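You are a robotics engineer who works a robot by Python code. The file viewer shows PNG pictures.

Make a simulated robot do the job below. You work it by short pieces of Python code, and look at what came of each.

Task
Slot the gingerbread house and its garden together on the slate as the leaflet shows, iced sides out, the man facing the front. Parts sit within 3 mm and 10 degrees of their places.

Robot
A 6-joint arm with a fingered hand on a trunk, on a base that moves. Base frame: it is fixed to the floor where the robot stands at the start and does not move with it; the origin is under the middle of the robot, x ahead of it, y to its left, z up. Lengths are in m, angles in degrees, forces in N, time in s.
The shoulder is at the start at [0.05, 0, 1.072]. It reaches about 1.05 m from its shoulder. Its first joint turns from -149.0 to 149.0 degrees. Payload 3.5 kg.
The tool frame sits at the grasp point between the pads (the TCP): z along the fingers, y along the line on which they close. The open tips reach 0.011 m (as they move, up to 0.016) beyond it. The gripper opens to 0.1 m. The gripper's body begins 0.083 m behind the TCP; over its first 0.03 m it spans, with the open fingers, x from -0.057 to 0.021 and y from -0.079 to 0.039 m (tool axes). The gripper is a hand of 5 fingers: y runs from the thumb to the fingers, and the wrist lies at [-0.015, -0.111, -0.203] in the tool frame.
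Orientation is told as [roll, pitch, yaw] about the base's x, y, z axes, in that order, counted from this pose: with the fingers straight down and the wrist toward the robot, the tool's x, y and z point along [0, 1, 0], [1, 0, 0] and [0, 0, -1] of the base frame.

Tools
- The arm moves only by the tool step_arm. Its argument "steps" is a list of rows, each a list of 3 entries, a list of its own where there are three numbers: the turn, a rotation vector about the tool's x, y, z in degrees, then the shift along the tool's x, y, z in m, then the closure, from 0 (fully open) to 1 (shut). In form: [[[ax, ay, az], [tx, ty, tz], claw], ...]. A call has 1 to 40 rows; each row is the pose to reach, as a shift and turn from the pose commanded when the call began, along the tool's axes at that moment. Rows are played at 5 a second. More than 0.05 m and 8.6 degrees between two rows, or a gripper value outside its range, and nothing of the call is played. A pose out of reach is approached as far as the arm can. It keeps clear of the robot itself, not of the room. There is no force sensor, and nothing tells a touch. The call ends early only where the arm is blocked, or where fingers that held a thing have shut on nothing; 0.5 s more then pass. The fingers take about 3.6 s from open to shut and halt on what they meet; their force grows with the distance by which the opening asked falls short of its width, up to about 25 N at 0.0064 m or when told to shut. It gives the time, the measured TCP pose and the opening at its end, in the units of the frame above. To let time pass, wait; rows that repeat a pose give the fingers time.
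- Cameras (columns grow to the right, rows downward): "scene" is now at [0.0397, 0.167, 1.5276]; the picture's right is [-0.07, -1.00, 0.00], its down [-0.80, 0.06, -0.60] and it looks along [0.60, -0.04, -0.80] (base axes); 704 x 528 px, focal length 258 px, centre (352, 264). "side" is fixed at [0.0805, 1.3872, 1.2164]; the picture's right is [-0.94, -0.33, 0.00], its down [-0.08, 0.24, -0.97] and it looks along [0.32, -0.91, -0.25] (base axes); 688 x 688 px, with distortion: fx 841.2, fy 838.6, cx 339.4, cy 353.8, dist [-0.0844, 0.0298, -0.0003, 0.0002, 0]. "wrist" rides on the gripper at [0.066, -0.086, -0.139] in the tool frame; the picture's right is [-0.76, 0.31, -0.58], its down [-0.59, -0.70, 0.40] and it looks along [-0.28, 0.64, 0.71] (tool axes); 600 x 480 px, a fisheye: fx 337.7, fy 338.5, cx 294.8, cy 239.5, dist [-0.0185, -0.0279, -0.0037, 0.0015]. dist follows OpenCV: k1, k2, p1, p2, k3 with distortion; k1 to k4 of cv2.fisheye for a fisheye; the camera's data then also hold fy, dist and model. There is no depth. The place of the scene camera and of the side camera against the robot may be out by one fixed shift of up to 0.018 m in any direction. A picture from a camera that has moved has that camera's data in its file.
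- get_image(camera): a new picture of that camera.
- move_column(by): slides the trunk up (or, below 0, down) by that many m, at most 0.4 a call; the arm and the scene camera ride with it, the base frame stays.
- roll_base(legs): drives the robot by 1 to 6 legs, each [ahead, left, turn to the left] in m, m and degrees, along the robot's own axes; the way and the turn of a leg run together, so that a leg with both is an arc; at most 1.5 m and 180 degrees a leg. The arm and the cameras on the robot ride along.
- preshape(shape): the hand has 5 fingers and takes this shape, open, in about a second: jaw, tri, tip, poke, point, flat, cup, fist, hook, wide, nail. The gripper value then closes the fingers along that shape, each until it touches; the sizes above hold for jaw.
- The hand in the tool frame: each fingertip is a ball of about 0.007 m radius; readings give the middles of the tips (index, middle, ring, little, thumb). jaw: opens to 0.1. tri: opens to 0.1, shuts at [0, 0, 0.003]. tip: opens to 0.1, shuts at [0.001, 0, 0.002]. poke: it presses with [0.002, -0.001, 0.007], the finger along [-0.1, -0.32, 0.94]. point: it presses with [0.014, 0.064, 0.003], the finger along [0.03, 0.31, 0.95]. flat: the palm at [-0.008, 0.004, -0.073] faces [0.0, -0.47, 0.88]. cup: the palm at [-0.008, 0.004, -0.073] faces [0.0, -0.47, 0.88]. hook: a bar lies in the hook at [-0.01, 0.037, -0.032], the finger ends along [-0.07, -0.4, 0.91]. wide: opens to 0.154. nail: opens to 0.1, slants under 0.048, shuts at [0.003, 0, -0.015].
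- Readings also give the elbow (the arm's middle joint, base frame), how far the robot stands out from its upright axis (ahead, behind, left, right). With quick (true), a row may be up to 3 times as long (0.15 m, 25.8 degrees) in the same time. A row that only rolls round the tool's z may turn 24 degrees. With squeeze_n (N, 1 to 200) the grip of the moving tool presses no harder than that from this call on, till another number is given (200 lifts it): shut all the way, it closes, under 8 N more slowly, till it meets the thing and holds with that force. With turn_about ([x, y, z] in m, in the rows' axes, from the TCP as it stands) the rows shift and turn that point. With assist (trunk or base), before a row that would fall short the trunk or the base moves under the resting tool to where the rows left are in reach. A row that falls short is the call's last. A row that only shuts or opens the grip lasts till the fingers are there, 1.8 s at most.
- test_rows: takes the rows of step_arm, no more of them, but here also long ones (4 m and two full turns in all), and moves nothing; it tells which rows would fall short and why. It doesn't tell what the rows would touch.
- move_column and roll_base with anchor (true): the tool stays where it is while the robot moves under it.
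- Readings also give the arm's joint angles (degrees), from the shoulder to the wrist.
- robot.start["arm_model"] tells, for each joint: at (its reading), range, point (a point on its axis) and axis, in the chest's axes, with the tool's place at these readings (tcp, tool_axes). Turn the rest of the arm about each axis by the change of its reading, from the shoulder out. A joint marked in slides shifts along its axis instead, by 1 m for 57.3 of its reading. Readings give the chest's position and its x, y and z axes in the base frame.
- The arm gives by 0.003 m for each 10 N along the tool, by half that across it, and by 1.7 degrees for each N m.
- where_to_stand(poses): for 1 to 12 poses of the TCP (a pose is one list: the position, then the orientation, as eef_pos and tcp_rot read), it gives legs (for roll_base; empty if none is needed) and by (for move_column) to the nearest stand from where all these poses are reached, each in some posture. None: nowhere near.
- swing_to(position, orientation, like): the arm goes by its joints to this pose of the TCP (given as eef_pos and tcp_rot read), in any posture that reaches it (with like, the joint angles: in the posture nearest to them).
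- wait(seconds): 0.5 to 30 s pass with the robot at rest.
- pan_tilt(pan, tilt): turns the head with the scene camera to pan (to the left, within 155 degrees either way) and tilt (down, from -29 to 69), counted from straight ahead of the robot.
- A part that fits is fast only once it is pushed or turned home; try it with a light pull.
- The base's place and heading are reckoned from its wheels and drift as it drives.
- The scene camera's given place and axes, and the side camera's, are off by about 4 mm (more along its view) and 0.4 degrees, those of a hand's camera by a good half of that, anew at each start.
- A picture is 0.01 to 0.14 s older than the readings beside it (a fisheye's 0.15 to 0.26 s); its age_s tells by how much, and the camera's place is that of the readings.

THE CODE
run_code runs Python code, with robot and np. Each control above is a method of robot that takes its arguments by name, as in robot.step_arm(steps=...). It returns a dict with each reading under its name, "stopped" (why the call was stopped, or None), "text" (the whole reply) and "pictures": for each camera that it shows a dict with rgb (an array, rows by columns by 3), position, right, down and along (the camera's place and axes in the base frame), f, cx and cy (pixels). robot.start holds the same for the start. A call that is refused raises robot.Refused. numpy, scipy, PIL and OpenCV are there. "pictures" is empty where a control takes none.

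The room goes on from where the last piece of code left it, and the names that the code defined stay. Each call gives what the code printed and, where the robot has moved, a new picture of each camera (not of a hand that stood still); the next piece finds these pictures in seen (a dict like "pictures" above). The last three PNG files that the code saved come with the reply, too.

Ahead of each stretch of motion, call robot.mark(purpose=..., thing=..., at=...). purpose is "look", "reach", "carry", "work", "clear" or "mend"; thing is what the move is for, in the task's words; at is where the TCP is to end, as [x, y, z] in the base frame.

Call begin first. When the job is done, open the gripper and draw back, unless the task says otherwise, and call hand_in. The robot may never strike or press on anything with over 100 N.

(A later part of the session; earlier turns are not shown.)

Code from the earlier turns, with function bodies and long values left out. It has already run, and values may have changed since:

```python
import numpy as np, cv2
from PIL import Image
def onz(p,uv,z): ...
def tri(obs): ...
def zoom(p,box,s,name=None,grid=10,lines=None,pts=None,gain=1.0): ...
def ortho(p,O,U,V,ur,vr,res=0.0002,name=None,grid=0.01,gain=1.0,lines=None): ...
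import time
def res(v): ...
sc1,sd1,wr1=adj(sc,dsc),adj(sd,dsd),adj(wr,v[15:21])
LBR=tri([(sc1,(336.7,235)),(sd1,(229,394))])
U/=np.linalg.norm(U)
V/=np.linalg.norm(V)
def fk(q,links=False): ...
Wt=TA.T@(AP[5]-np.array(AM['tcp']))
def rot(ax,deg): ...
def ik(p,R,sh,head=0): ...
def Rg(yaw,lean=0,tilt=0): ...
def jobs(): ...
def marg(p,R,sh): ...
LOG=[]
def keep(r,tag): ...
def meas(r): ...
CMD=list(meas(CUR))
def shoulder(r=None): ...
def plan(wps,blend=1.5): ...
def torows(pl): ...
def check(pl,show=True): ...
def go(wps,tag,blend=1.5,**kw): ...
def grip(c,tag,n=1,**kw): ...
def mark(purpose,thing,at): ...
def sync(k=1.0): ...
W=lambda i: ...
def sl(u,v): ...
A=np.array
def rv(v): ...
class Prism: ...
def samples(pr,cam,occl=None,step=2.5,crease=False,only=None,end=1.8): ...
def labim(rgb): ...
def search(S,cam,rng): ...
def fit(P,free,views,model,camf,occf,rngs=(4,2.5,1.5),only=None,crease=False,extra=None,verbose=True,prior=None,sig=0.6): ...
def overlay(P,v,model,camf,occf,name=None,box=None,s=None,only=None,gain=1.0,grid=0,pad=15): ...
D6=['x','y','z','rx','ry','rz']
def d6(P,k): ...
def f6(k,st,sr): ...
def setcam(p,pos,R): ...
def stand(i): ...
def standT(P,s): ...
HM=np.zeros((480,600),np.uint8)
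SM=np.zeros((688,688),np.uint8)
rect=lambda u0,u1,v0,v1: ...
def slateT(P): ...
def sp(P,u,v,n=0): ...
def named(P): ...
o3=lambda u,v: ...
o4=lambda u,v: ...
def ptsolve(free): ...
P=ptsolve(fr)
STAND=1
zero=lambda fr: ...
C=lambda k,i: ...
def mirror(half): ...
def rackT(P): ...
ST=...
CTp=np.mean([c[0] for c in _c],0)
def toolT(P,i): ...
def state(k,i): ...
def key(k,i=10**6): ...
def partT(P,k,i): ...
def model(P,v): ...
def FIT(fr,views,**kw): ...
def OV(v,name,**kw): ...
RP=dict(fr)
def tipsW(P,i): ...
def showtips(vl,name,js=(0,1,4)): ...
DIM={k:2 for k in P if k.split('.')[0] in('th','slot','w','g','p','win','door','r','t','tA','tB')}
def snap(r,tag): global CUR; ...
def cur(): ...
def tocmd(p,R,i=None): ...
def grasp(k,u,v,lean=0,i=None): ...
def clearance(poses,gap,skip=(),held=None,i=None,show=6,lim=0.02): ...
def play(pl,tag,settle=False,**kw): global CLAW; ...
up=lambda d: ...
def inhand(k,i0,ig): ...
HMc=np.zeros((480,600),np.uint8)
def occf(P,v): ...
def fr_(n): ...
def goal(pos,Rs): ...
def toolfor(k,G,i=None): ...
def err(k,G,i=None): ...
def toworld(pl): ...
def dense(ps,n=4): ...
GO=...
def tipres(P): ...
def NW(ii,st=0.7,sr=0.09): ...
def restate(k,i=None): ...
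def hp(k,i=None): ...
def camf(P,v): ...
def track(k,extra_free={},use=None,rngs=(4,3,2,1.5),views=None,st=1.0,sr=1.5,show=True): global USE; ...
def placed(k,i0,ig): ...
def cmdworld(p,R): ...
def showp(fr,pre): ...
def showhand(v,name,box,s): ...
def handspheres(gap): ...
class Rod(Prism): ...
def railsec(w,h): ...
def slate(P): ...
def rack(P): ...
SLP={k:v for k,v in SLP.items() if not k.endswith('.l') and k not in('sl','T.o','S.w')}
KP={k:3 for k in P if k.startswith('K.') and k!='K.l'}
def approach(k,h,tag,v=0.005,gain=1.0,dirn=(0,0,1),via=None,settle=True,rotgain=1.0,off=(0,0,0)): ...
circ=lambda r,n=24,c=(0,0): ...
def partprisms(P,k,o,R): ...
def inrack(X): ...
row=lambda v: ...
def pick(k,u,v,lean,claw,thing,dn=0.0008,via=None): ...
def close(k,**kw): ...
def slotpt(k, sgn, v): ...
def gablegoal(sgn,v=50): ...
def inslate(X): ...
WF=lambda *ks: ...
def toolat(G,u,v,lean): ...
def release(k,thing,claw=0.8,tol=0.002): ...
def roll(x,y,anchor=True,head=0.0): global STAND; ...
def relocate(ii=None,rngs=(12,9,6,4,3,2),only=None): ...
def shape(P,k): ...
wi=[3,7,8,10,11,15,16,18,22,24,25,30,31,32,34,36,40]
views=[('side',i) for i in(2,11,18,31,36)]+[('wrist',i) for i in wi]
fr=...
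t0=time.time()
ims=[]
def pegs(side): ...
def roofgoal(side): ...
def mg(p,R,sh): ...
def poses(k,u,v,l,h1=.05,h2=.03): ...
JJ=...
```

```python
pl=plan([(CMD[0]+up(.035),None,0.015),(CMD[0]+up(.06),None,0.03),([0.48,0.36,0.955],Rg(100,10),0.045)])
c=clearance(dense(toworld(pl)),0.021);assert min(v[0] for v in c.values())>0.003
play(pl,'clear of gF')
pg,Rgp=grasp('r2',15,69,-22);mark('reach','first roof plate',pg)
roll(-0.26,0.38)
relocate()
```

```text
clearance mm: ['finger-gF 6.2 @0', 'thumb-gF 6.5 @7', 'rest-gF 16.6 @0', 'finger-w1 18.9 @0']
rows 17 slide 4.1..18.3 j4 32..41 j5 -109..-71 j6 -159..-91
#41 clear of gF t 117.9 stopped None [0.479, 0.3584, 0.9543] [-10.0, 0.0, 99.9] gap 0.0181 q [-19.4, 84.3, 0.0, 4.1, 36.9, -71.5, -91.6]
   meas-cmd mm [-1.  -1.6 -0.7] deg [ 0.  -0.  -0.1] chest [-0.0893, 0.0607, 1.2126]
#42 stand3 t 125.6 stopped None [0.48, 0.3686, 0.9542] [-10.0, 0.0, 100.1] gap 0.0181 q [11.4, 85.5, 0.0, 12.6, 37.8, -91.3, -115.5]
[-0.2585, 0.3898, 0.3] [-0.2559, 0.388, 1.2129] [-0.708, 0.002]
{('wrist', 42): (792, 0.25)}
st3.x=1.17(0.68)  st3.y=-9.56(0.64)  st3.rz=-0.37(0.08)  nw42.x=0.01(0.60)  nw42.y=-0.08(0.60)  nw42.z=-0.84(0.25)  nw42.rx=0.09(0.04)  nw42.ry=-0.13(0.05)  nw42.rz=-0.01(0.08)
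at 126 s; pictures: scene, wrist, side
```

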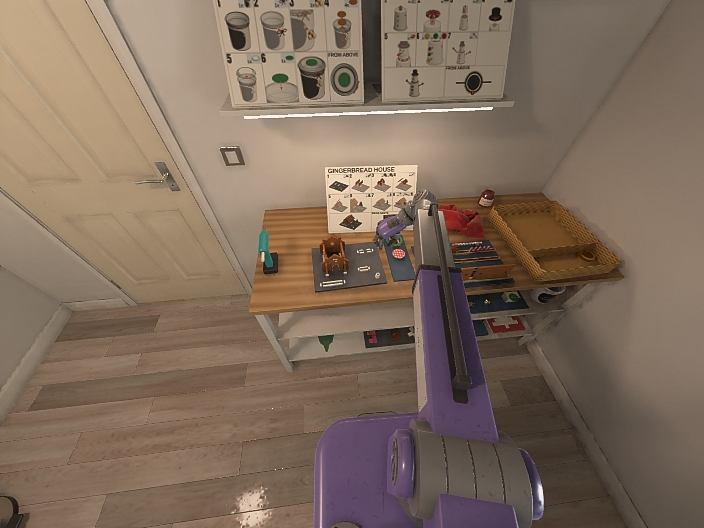

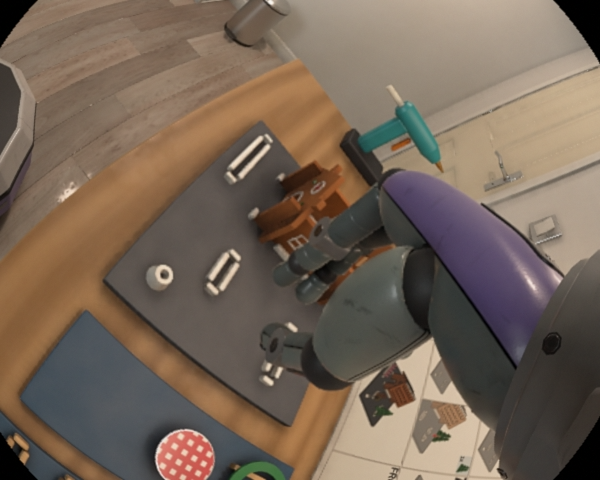

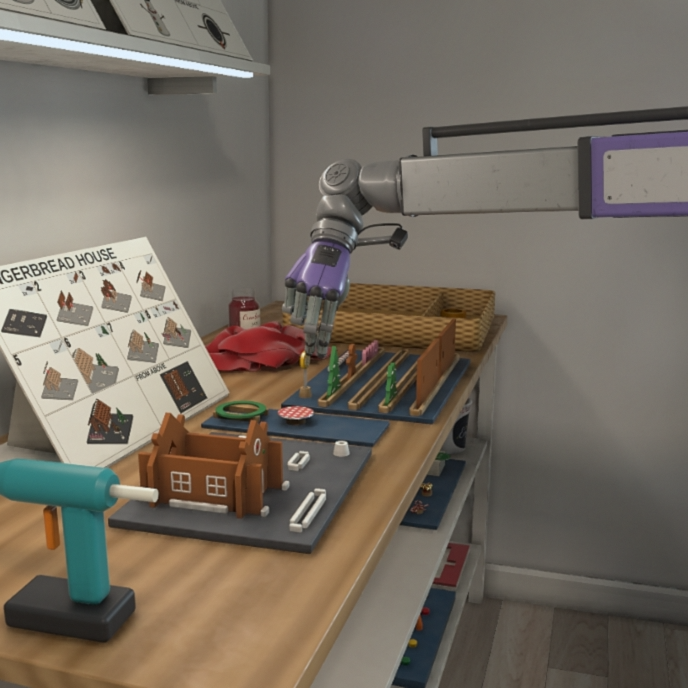

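```python
OV(('wrist',42),'a.png',box=(90,100,360,440),s=3)
def tocmd(p,R,i=None):
    o,Rt=toolT(P,cur() if i is None else i);Rs=standT(P,STAND)[1]
    return CMD[0]+Rs.T@(A(p)-o),CMD[1]@Rt.T@R
def obstacles():
    a,b=A([.449,.825,.9355]),A([.639,.849,.9355]);d=(b-a)/np.linalg.norm(b-a);Rr=A([np.cross([0,0,1],d),[0,0,1],d]).T;I=np.eye(3);o,R=rackT(P)
    return {'gun:s':Prism([circ(6,10)],.02,a+d*.02,Rr),'gun:b':Prism([circ(19,12)],.075,a+d*.115,Rr),'gun:h':Prism([circ(22,12)],.07,[.512,.835,.87],I),
     'gun:f':Prism([rect(-45,55,-30,30)],.013,[.512,.835,.813],rot('z',7)),
     'table':Prism([A([(.36,-.6),(.95,-.6),(.95,.9),(.31,.9)])],.02,[0,0,.781],I),'basket':Prism([rect(340,790,-600,-235)],.038,[0,0,.838],I),
     'mat':Prism([rect(500,690,225,325)],.016,[0,0,.816],I),'cone':Prism([circ(10,12)],.008,sp(P,P['L.u'],P['L.v'],8),I),
     'leaflet':Prism([rect(-420,0,0,305)],.002,LBR[0],A([U,V,np.cross(U,V)]).T)}
_model=model
def clear2(ps,gap,**kw):
    global model
    model=lambda P,v:{**_model(P,v),**obstacles()}
    try: return clearance(ps,gap,**kw)
    finally: model=_model
p,R=tocmd(*grasp('r2',15,69,-22));p=p+A([-.001,.002,0])
pl=plan([(p+up(.068),R,0.045),(p+up(.038),R,0.02)])
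c=clear2(dense(toworld(pl)),0.021);assert min([v[0] for v in c.values()]+[1])>0.005
play(pl,'over r2',settle=True)
relocate([42,43],rngs=(6,4,3,2))
```

```text
clearance mm: ['finger-r2 13.7 @64', 'thumb-r2 17.0 @64']
rows 17 slide 12.2..16.4 j4 38..45 j5 -91..-76 j6 -114..-52
#43 over r2 t 130.6 stopped None [0.4011, -0.0876, 0.9162] [21.9, 0.0, 2.9] gap 0.0181 q [49.2, 81.6, 0.0, 16.4, 42.7, -75.6, -53.2]
   meas-cmd mm [-0.6 -0.9 -0.4] deg [ 0.07 -0.32  0.08] chest [-0.2557, 0.3864, 1.2141]
{('wrist', 42): (792, 0.25), ('wrist', 43): (2514, 0.22)}
st3.x=1.27(0.53)  st3.y=-8.67(0.46)  st3.rz=-0.39(0.05)  nw42.x=-0.08(0.48)  nw42.y=-0.89(0.44)  nw42.z=-0.79(0.24)  nw42.rx=0.06(0.04)  nw42.ry=-0.14(0.05)  nw42.rz=0.01(0.06)  nw43.x=0.08(0.48)  nw43.y=0.90(0.44)  nw43.z=-0.43(0.12)  nw43.rx=0.01(0.02)  nw43.ry=0.06(0.02)  nw43.rz=0.01(0.05)
at 131 s; pictures: scene, wrist, side, a.png
```

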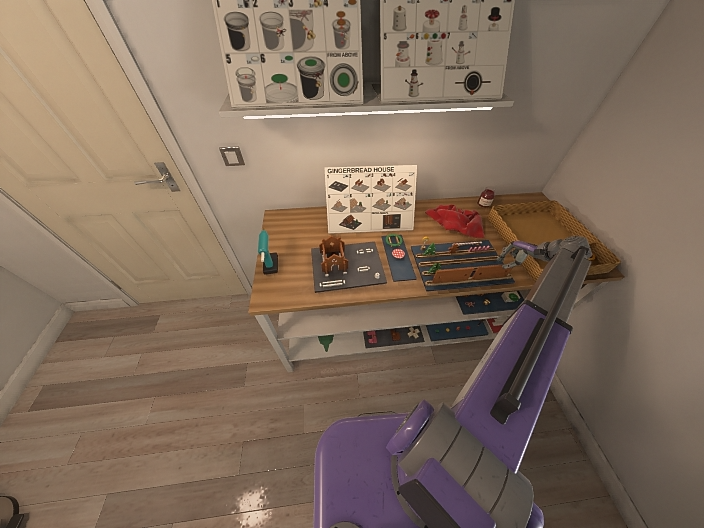

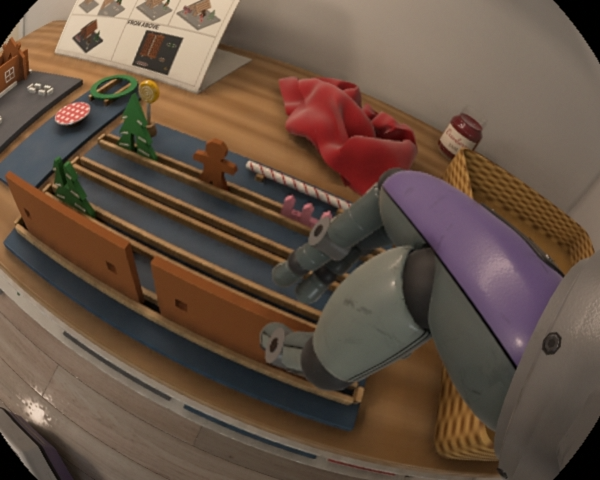

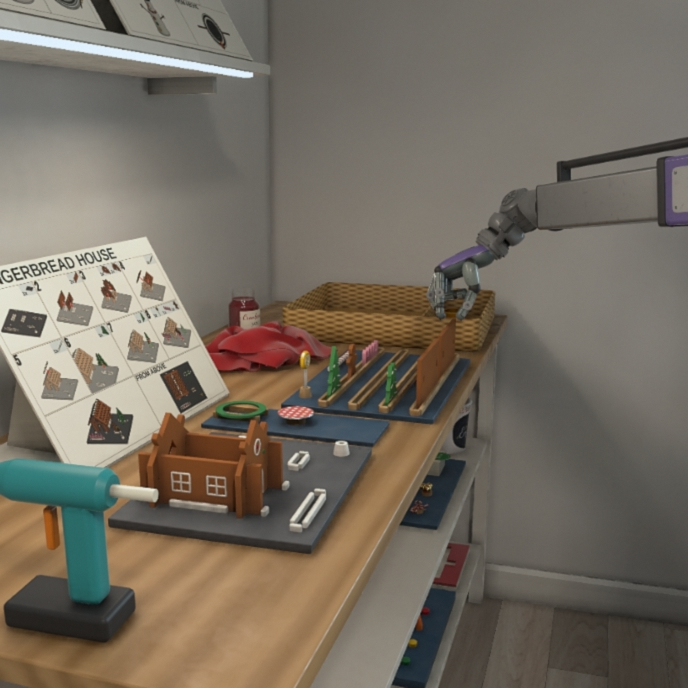

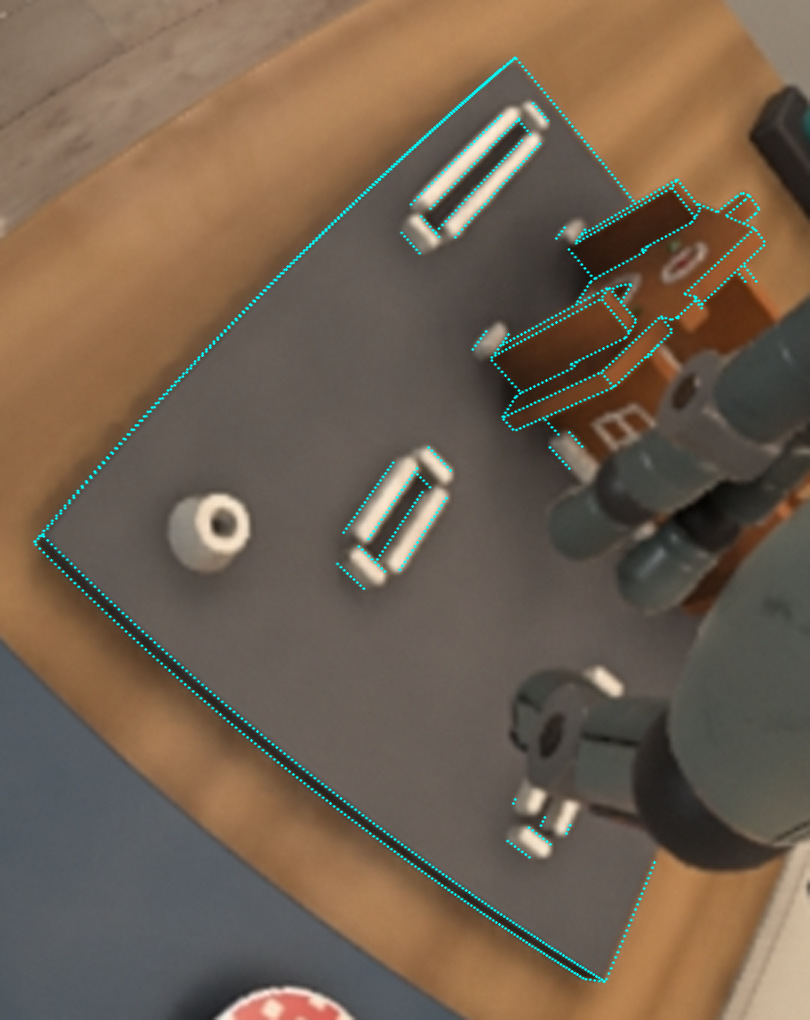

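```python
P['M.v']=-39.8;P['M.u']=65.3;P['M.s']=45.2
FIT({'r2@0.x':1,'r2@0.z':.5,'r1@0.x':1,'r1@0.z':.5,'r.w':1,'r.h':1,'r.v':1,'r.s':.5,'r.L':.5,'r.H':.5},[('wrist',i) for i in(22,24,31,43)],only=['r1','r2'],crease=0.5,rngs=(2,1.5))
pick('r2',15,68,-22,None,'first roof plate',dn=0.0);close('r2',squeeze_n=25,settle=True)
OV(('wrist',cur()),'a.png',only=['r2'],gain=1.4)
```

```text
{('wrist', 22): (461, 0.19), ('wrist', 24): (519, 0.17), ('wrist', 31): (320, 0.19), ('wrist', 43): (343, 0.17)}
r2@0.x=0.28(0.09)  r2@0.z=0.19(0.03)  r1@0.x=0.70(0.07)  r1@0.z=-0.16(0.03)  r.w=9.68(0.34)  r.h=13.01(0.53)  r.v=45.46(0.30)  r.s=107.51(0.30)  r.L=149.30(0.13)  r.H=84.12(0.09)
clearance mm: ['rest-r2 3.2 @16', 'finger-r2 6.5 @3', 'thumb-r2 6.6 @16']
rows 5 slide 16.4..16.9 j4 42..43 j5 -75..-73 j6 -55..-53
#44 at r2 t 131.8 stopped None [0.4036, -0.0878, 0.8778] [22.1, 0.1, 2.4] gap 0.0181 q [49.0, 78.7, 0.0, 16.9, 43.2, -73.3, -54.5]
   meas-cmd mm [-0.7  1.2  0.4] deg [ 0.13 -0.22 -0.21] chest [-0.2557, 0.3864, 1.2141]
{('wrist', 44): (2332, 0.23)}
r2 44 TCP in part mm [13.55 72.01 -1.78] part turn in hand [ 0.01  0.29 22.02]
rows 1 slide 16.9..16.9 j4 43..43 j5 -73..-73 j6 -55..-55
#45 grip r2 t 133.9 stopped None [0.4036, -0.0877, 0.8781] [22.1, 0.1, 2.5] gap 0.0002 q [49.0, 78.7, 0.0, 16.9, 43.2, -73.3, -54.5]
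   meas-cmd mm [-0.7  1.3  0.7] deg [ 0.13 -0.22 -0.11] chest [-0.2557, 0.3864, 1.2141]
   tips [[0.0088, 0.0078, 0.0019], [-0.0097, 0.0072, 0.004], [-0.0229, -0.0202, -0.0519], [-0.0323, -0.0177, -0.061], [0.0012, -0.0077, 0.0021]]
{('wrist', 45): (2266, 0.23)}
{('wrist', 45): (195, 0.25)}
r2@45.x=-0.31(0.29)  r2@45.y=0.93(0.51)  r2@45.z=0.14(0.41)  r2@45.rx=-1.17(0.30)  r2@45.ry=0.18(0.22)  r2@45.rz=-0.30(0.32)
r2 45 TCP in part mm [13.31 67.24 -0.02] part turn in hand [-1.2   0.26 21.77]
at 134 s; pictures: scene, wrist, side, a.png
```

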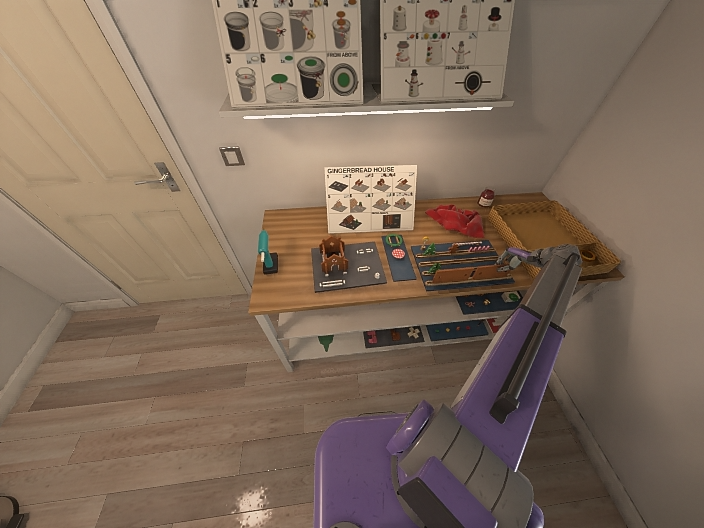

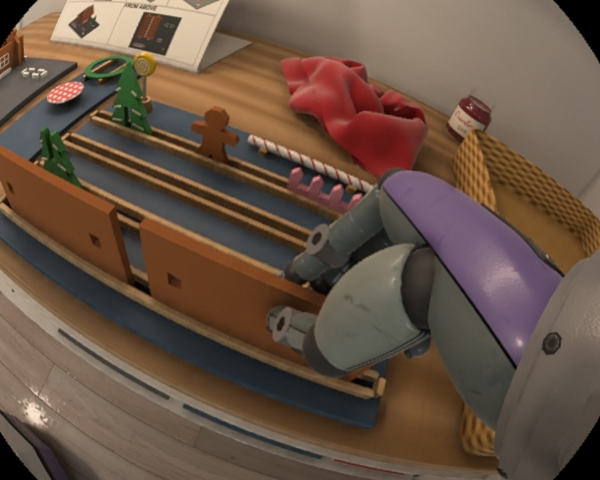

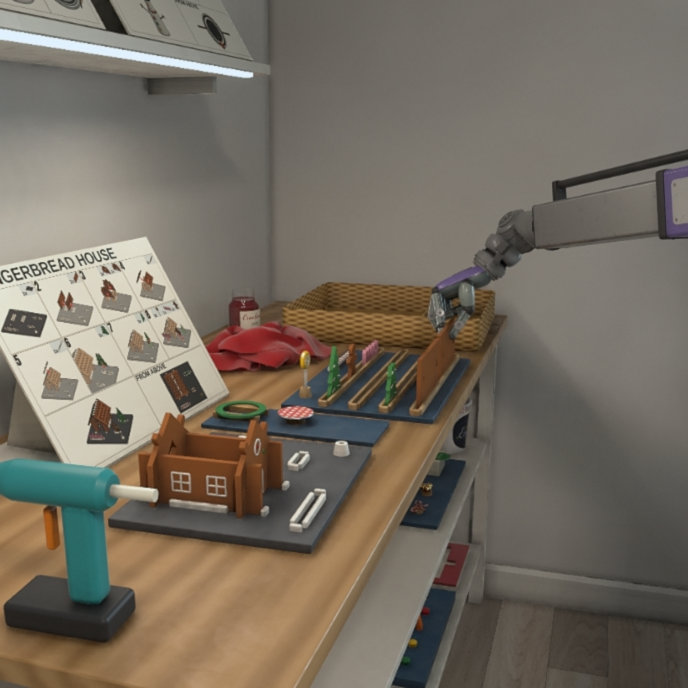

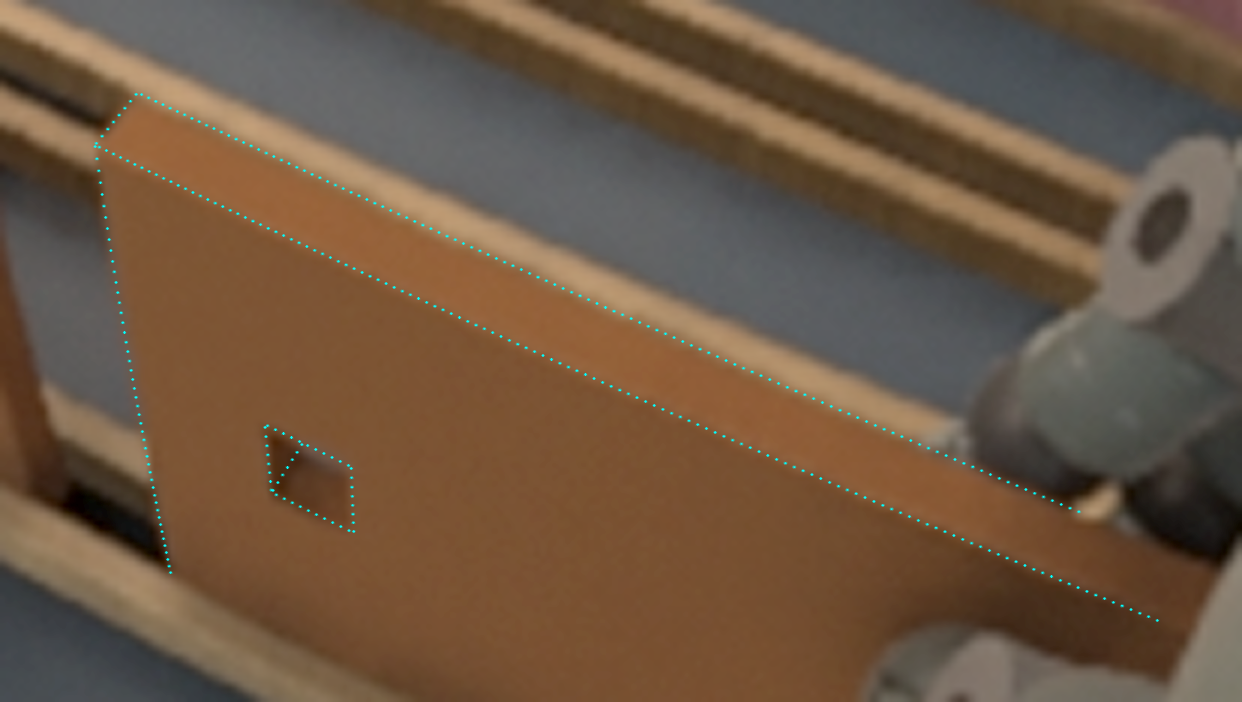

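```python
G=GO['r2']();N=-G[1][:,2]
pw,Rw=toolfor('r2',G);p,R=tocmd(pw,Rw);mark('carry','first roof plate',pw)
pl=plan([(CMD[0]+up(.015),None,0.007),(CMD[0]+A([0.004,0,.04]),None,0.02),(CMD[0]+A([0.03,0.015,.108]),None,0.03),(A([0.47,0.22,0.99]),Rg(-45,-22,15),0.04,None,6),(p+N*.085,R,0.035,None,6),(p+N*.03,R,0.018)])
check(pl);c=clear2(dense(toworld(pl))[8:],0.003,held='r2');assert min(v[0] for k,v in c.items() if k!=('part','K'))>0.007
t=robot.test_rows(steps=torows(pl))['text'];print(t);assert t.startswith('every')
play(pl,'off right pegs',settle=True)
track('r2',rngs=(8,6,5,4,3,2,1.5),sr=4)
```

```text
rows 28 slide 2.3..16.9 j4 -89..43 j5 -96..-27 j6 -54..124
clearance mm: ['part-K 8.7 @0', 'rest-gF 13.1 @100', 'part-r1 16.4 @9', 'part-gB 17.8 @100', 'part-gF 18.1 @100']
every row is in reach
fingertips at the last pose, as now bent (base frame): [[0.538, 0.53, 0.933], [0.523, 0.522, 0.927], [0.484, 0.572, 0.935], [0.472, 0.574, 0.939], [0.53, 0.537, 0.918]]
rows 28 slide 2.3..16.9 j4 -89..43 j5 -96..-27 j6 -54..124
#46 off right pegs t 141.0 stopped None [0.5293, 0.5323, 0.9249] [21.9, -50.8, -84.6] gap 0.0049 q [-28.6, 70.1, 0.0, 16.1, -87.8, -95.9, 123.6]
   meas-cmd mm [ 1.  -0.5  0.8] deg [0.39 0.08 0.13] chest [-0.2556, 0.3887, 1.2117]
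{('wrist', 46): (1097, 0.2), ('side', 46): (594, 0.2)}
   sd [0.25 0.48 0.19 0.1  0.15 0.25] nw [ 2.11  0.84  1.65 -0.03  0.16 -0.08]
r2 46 TCP in part mm [13.05 69.08  0.63] part turn in hand [-3.12  1.64 24.76]
r2 off (along,up,normal) mm [  3.24  -2.61 -28.82] deg [-1.84  2.14  3.31]
at 141 s; pictures: scene, wrist, side, a.png, b.png
```

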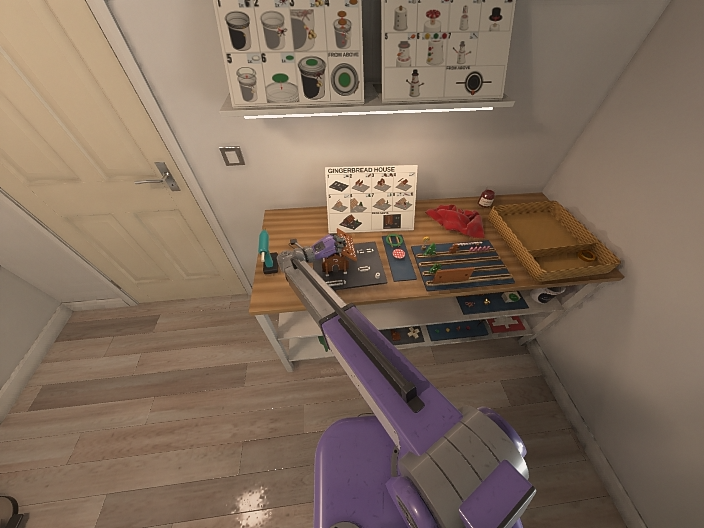

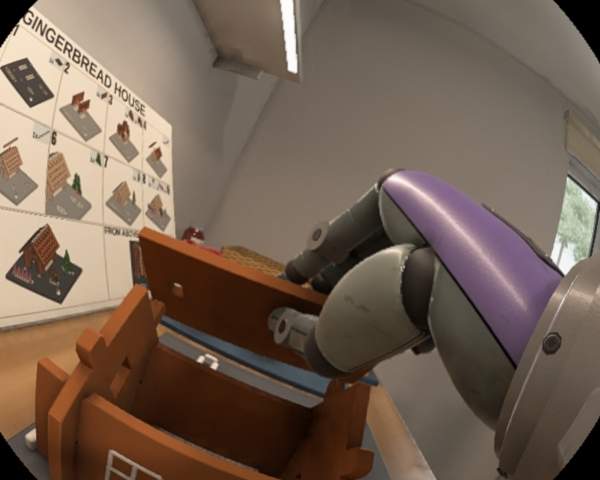

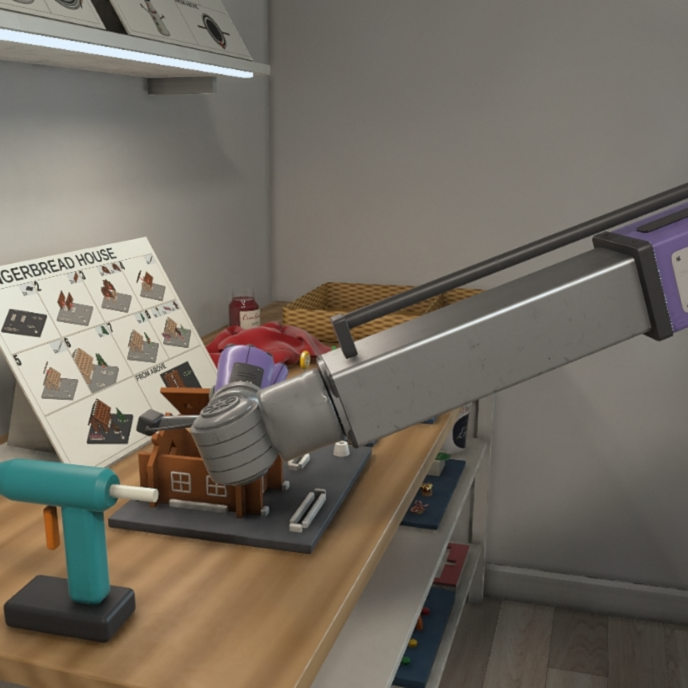

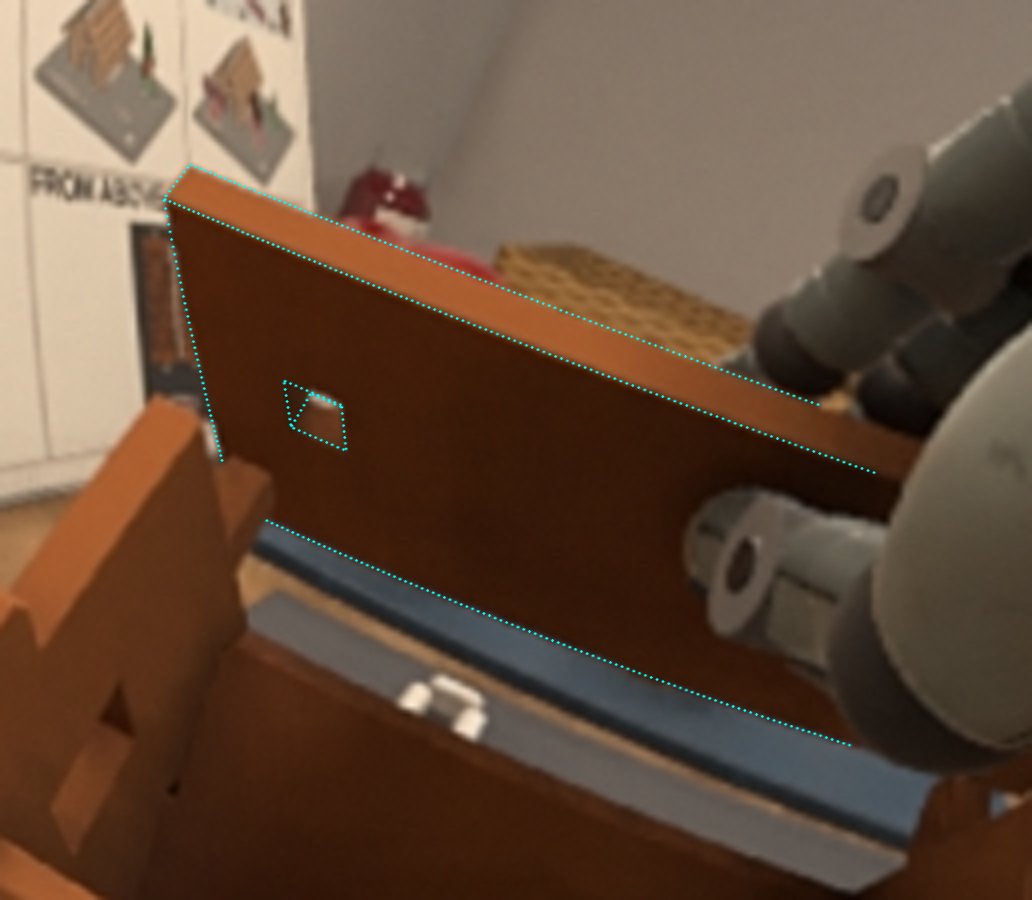

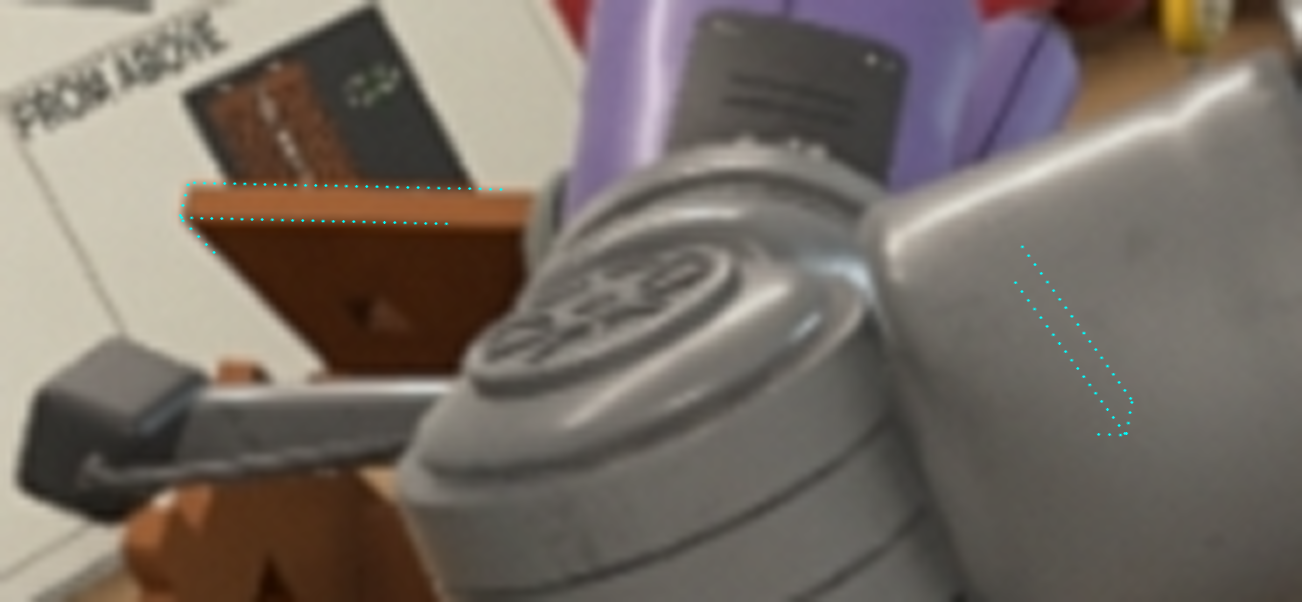

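```python
print(LOG[45]['fingertips'],LOG[46]['fingertips'])
def avg(n=6,cams=('wrist','side')):
    for c in cams:
        p=CUR['pictures'][c];p['rgb']=np.round(np.mean([p['rgb']]+[robot.get_image(camera=c)['pictures'][c]['rgb'] for i in range(n)],0)).astype(np.uint8)
avg()
def occf(P,v):
    gap=LOG[v[1]]['finger_gap']
    if v[0]=='wrist':
        M=HMc if gap<0.01 else HM
        return lambda X,uv:M[np.round(uv[:,1]).astype(int),np.round(uv[:,0]).astype(int)]>0
    S,_=handspheres(gap);S=S.copy();j=np.argmax(S[:,3]);S[j,3]=0.045;n=len(S)-j-1
    S[j+1:]=[(.069-.069*t,-.093+.023*t,-.147,.0135 if t<0.05 else .004) for t in np.linspace(0,1,n)]
    o,R=toolT(P,v[1]);Cc=camf(P,v)['position'];X=S[:,:3]@R.T+o;w=o+R@Wt;d=shoulder(LOG[v[1]])[0]-w;d/=np.linalg.norm(d);t=np.arange(.03,.45,.015)
    c=np.vstack([X,w+d*t[:,None]])-Cc;rr=np.r_[S[:,3],np.where(t<.09,.038,.052)]
    def f(X,uv):
        d=X-Cc;D=np.linalg.norm(d,axis=1);d=d/D[:,None];t=d@c.T;e2=(c*c).sum(1)[None]-t*t
        h=((e2<(rr+0.003)**2)&(t<D[:,None]+0.003)).any(1)
        return h|(SM[np.round(uv[:,1]).astype(int),np.round(uv[:,0]).astype(int)]>0) if v[0]=='side' else h
    return f
def holes(k,side):
    o,R=partT(P,k,cur());G=GO[k]()
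    for nm,pg,s in zip(('front','rear'),pegs(side),(side,-side)):
        h=o+R@A([s*P['r.s']/2,P['r.v'],3.5])/1000;print('   ',nm,'hole - peg foot (along, upslope, inward) mm',np.round(G[1].T@(h-pg)*1000,2))
track('r2',WF('w1','w2','gB','gF'),rngs=(3,2,1.5),show=False);holes('r2',1)
OV(('wrist',cur()),'a.png',box=(20,210,400,480),s=4,gain=1.8);OV(('side',cur()),'b.png',box=(130,370,300,525),s=7,gain=1.5)
```

```text
[[0.0088, 0.0078, 0.0019], [-0.0097, 0.0072, 0.004], [-0.0229, -0.0202, -0.0519], [-0.0323, -0.0177, -0.061], [0.0012, -0.0077, 0.0021]] [[0.0092, 0.0073, 0.0023], [-0.0097, 0.0072, 0.004], [-0.0227, -0.019, -0.0553], [-0.0315, -0.0172, -0.0629], [-0.0011, -0.0077, 0.0018]]
{('wrist', 46): (1098, 0.18), ('side', 46): (623, 0.19)}
   sd [0.22 0.44 0.17 0.1  0.14 0.24] nw [ 1.91  1.07  1.53 -0.09  0.16 -0.02]
r2 46 TCP in part mm [13.17 68.97  0.53] part turn in hand [-3.07  1.48 25.  ]
r2 off (along,up,normal) mm [  3.56  -2.48 -28.57] deg [-1.76  1.89  3.66]
    front hole - peg foot (along, upslope, inward) mm [  0.06   0.97 -31.81]
    rear hole - peg foot (along, upslope, inward) mm [  1.44  -5.93 -28.03]
at 141 s; pictures: a.png, b.png
```

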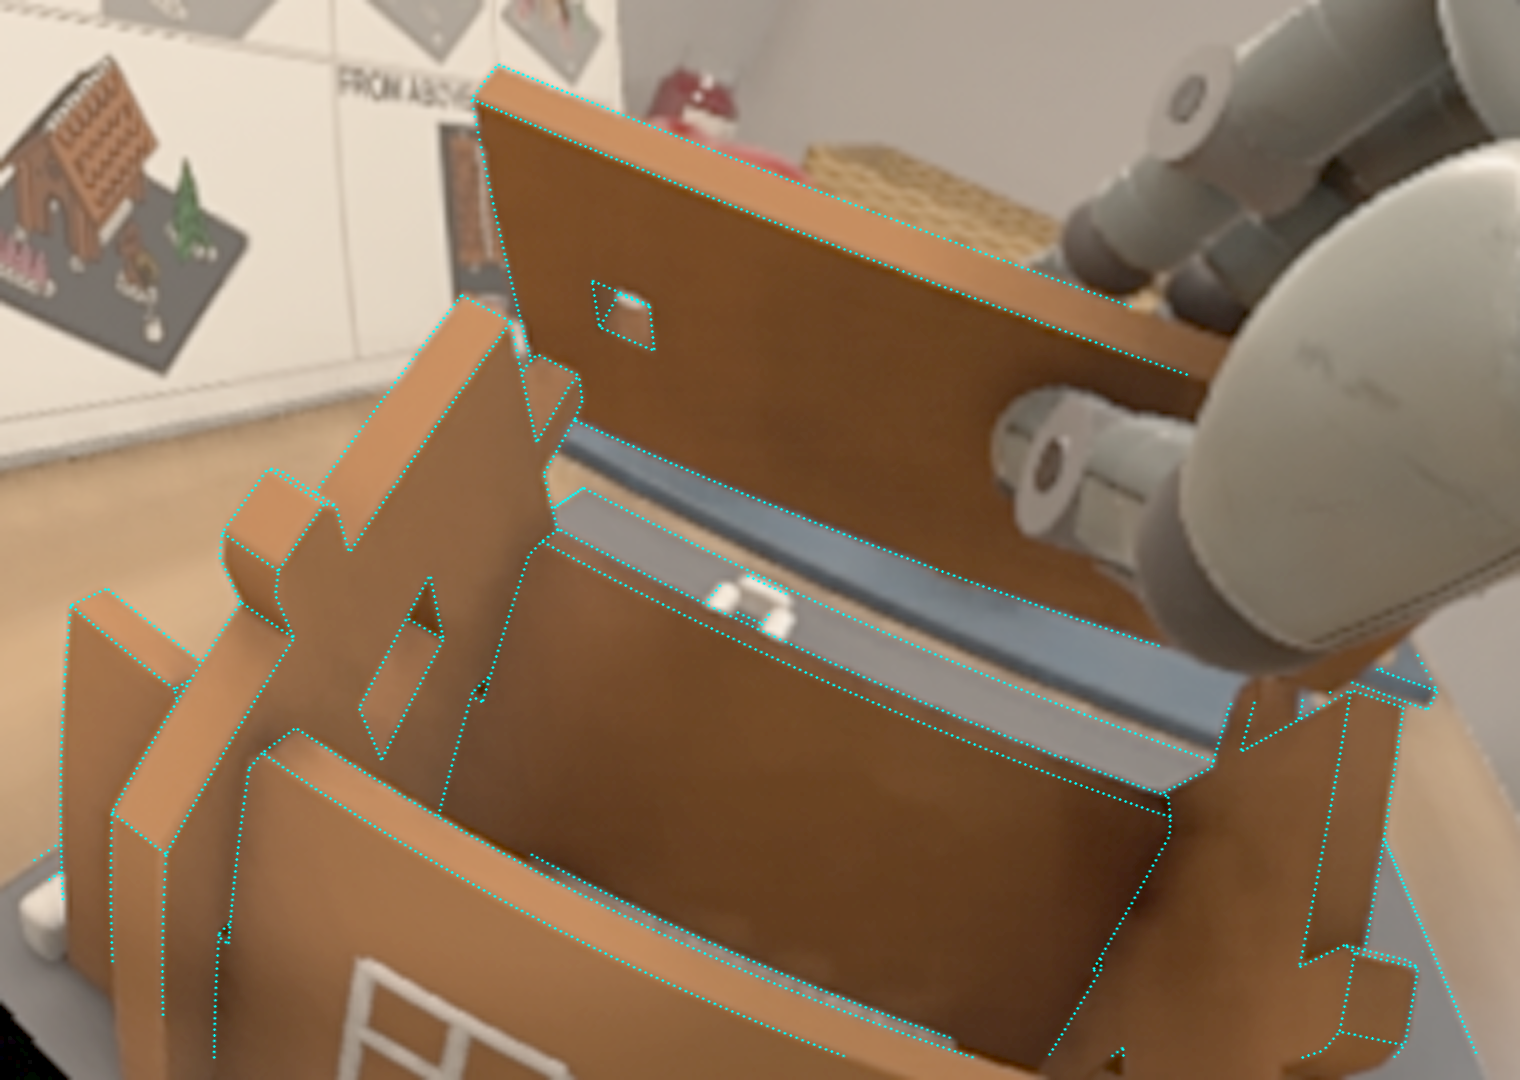

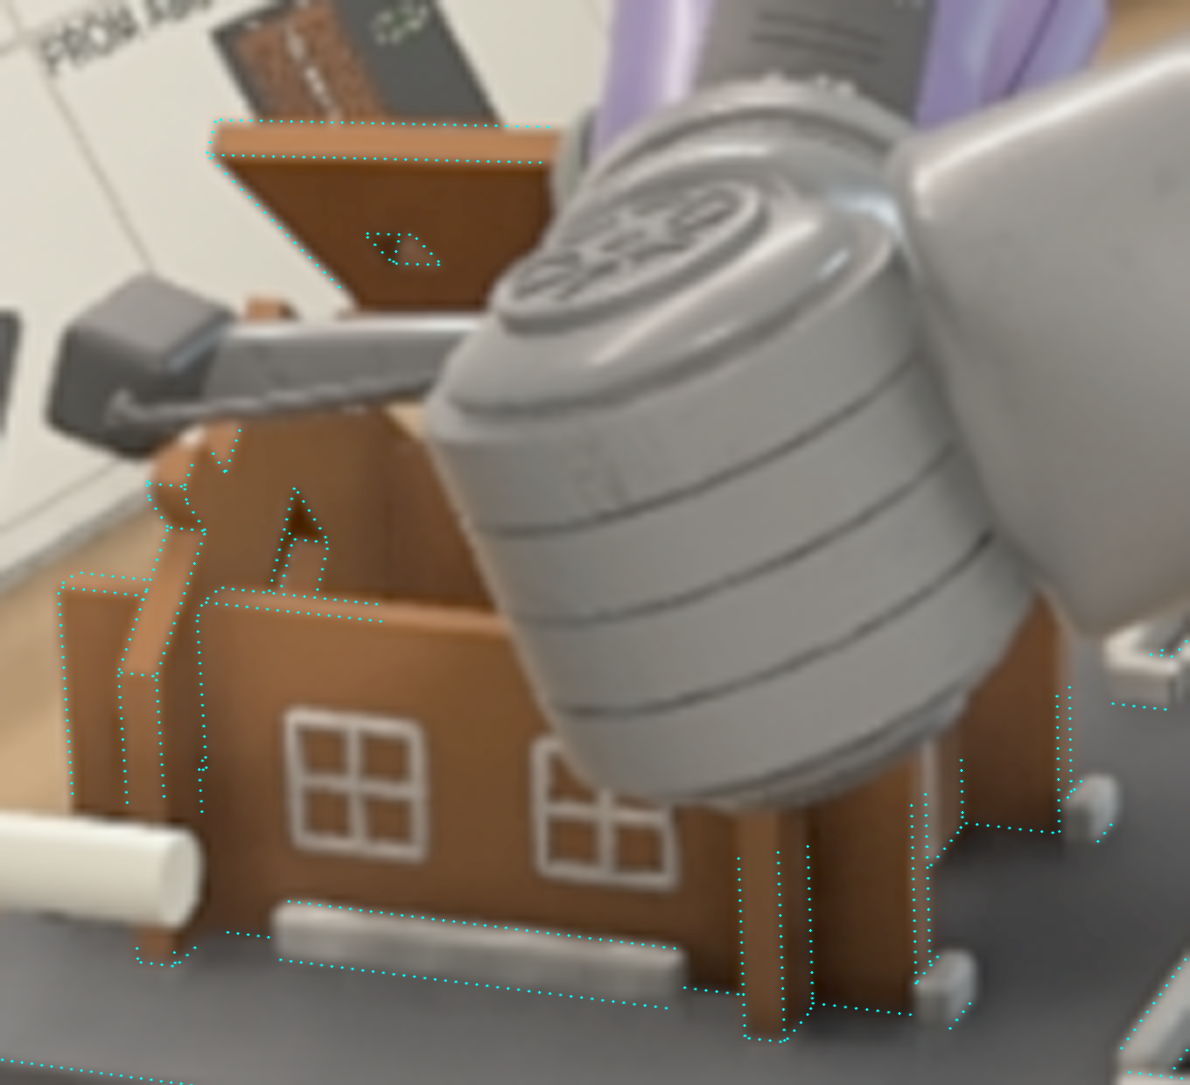

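```python
HMc[:]=0
cv2.fillPoly(HMc,[A([(282,268),(300,238),(315,220),(372,182),(388,163),(430,168),(500,208),(565,265),(600,245),(600,480),(490,480),(490,432),(450,400),(436,360),(412,358),(408,347),(347,376),(326,380),(300,360),(268,348),(264,320),(275,305),(315,312),(318,300)],np.int32)],1)
track('r2',rngs=(3,2,1.5),show=False);holes('r2',1)
G=GO['r2']();N=-G[1][:,2]
clear2([toolfor('r2',G)],0.004,held='r2',lim=0.04,show=12)
approach('r2',0.0155,'r2 aligned',v=0.005,dirn=N);avg()
track('r2',rngs=(4,3,2,1.5),show=False);holes('r2',1)
OV(('wrist',cur()),'a.png',box=(100,210,400,440),s=5,gain=1.8)
```

```text
{('wrist', 46): (1129, 0.19), ('side', 46): (623, 0.19)}
   sd [0.11 0.2  0.08 0.07 0.12 0.22] nw [ 1.89  1.09  1.52 -0.1   0.15 -0.03]
r2 46 TCP in part mm [12.5  67.89 -0.16] part turn in hand [-2.9   1.55 24.95]
r2 off (along,up,normal) mm [  4.14  -1.33 -28.14] deg [-1.58  1.92  3.6 ]
    front hole - peg foot (along, upslope, inward) mm [  0.69   2.07 -31.25]
    rear hole - peg foot (along, upslope, inward) mm [  2.06  -4.74 -27.44]
clearance mm: ['rest-gF -0.8 @0', 'part-gB 0.0 @0', 'part-gF 0.1 @0', 'part-w1 3.2 @0', 'thumb-gF 11.5 @0', 'thumb-w2 16.6 @0', 'thumb-w1 23.4 @0', 'finger-gF 26.4 @0', 'finger-w1 27.1 @0', 'rest-gun 30.8 @0', 'rest-w2 31.0 @0']
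rows 4 slide 16.2..16.4 j4 -91..-88 j5 -97..-96 j6 124..128
#47 r2 aligned t 142.6 stopped None [0.5272, 0.5437, 0.9146] [28.6, -52.4, -88.5] gap 0.0049 q [-29.4, 68.5, 0.0, 16.4, -90.4, -96.5, 128.5]
   meas-cmd mm [0.2 0.9 1.4] deg [ 0.24 -0.24 -0.03] chest [-0.2556, 0.3887, 1.2117]
{('wrist', 47): (1078, 0.23), ('side', 47): (496, 0.18)}
   sd [0.2  0.24 0.11 0.07 0.17 0.3 ] nw [ 0.32  0.42  0.4   0.09  0.26 -0.1 ]
r2 47 TCP in part mm [12.73 67.85 -0.1 ] part turn in hand [-2.88  1.19 25.42]
r2 off (along,up,normal) mm [  1.04   0.64 -16.16] deg [-0.12 -0.77  0.38]
    front hole - peg foot (along, upslope, inward) mm [  0.13   1.06 -15.6 ]
    rear hole - peg foot (along, upslope, inward) mm [  1.25   0.24 -16.92]
at 143 s; pictures: scene, wrist, side, a.png
```

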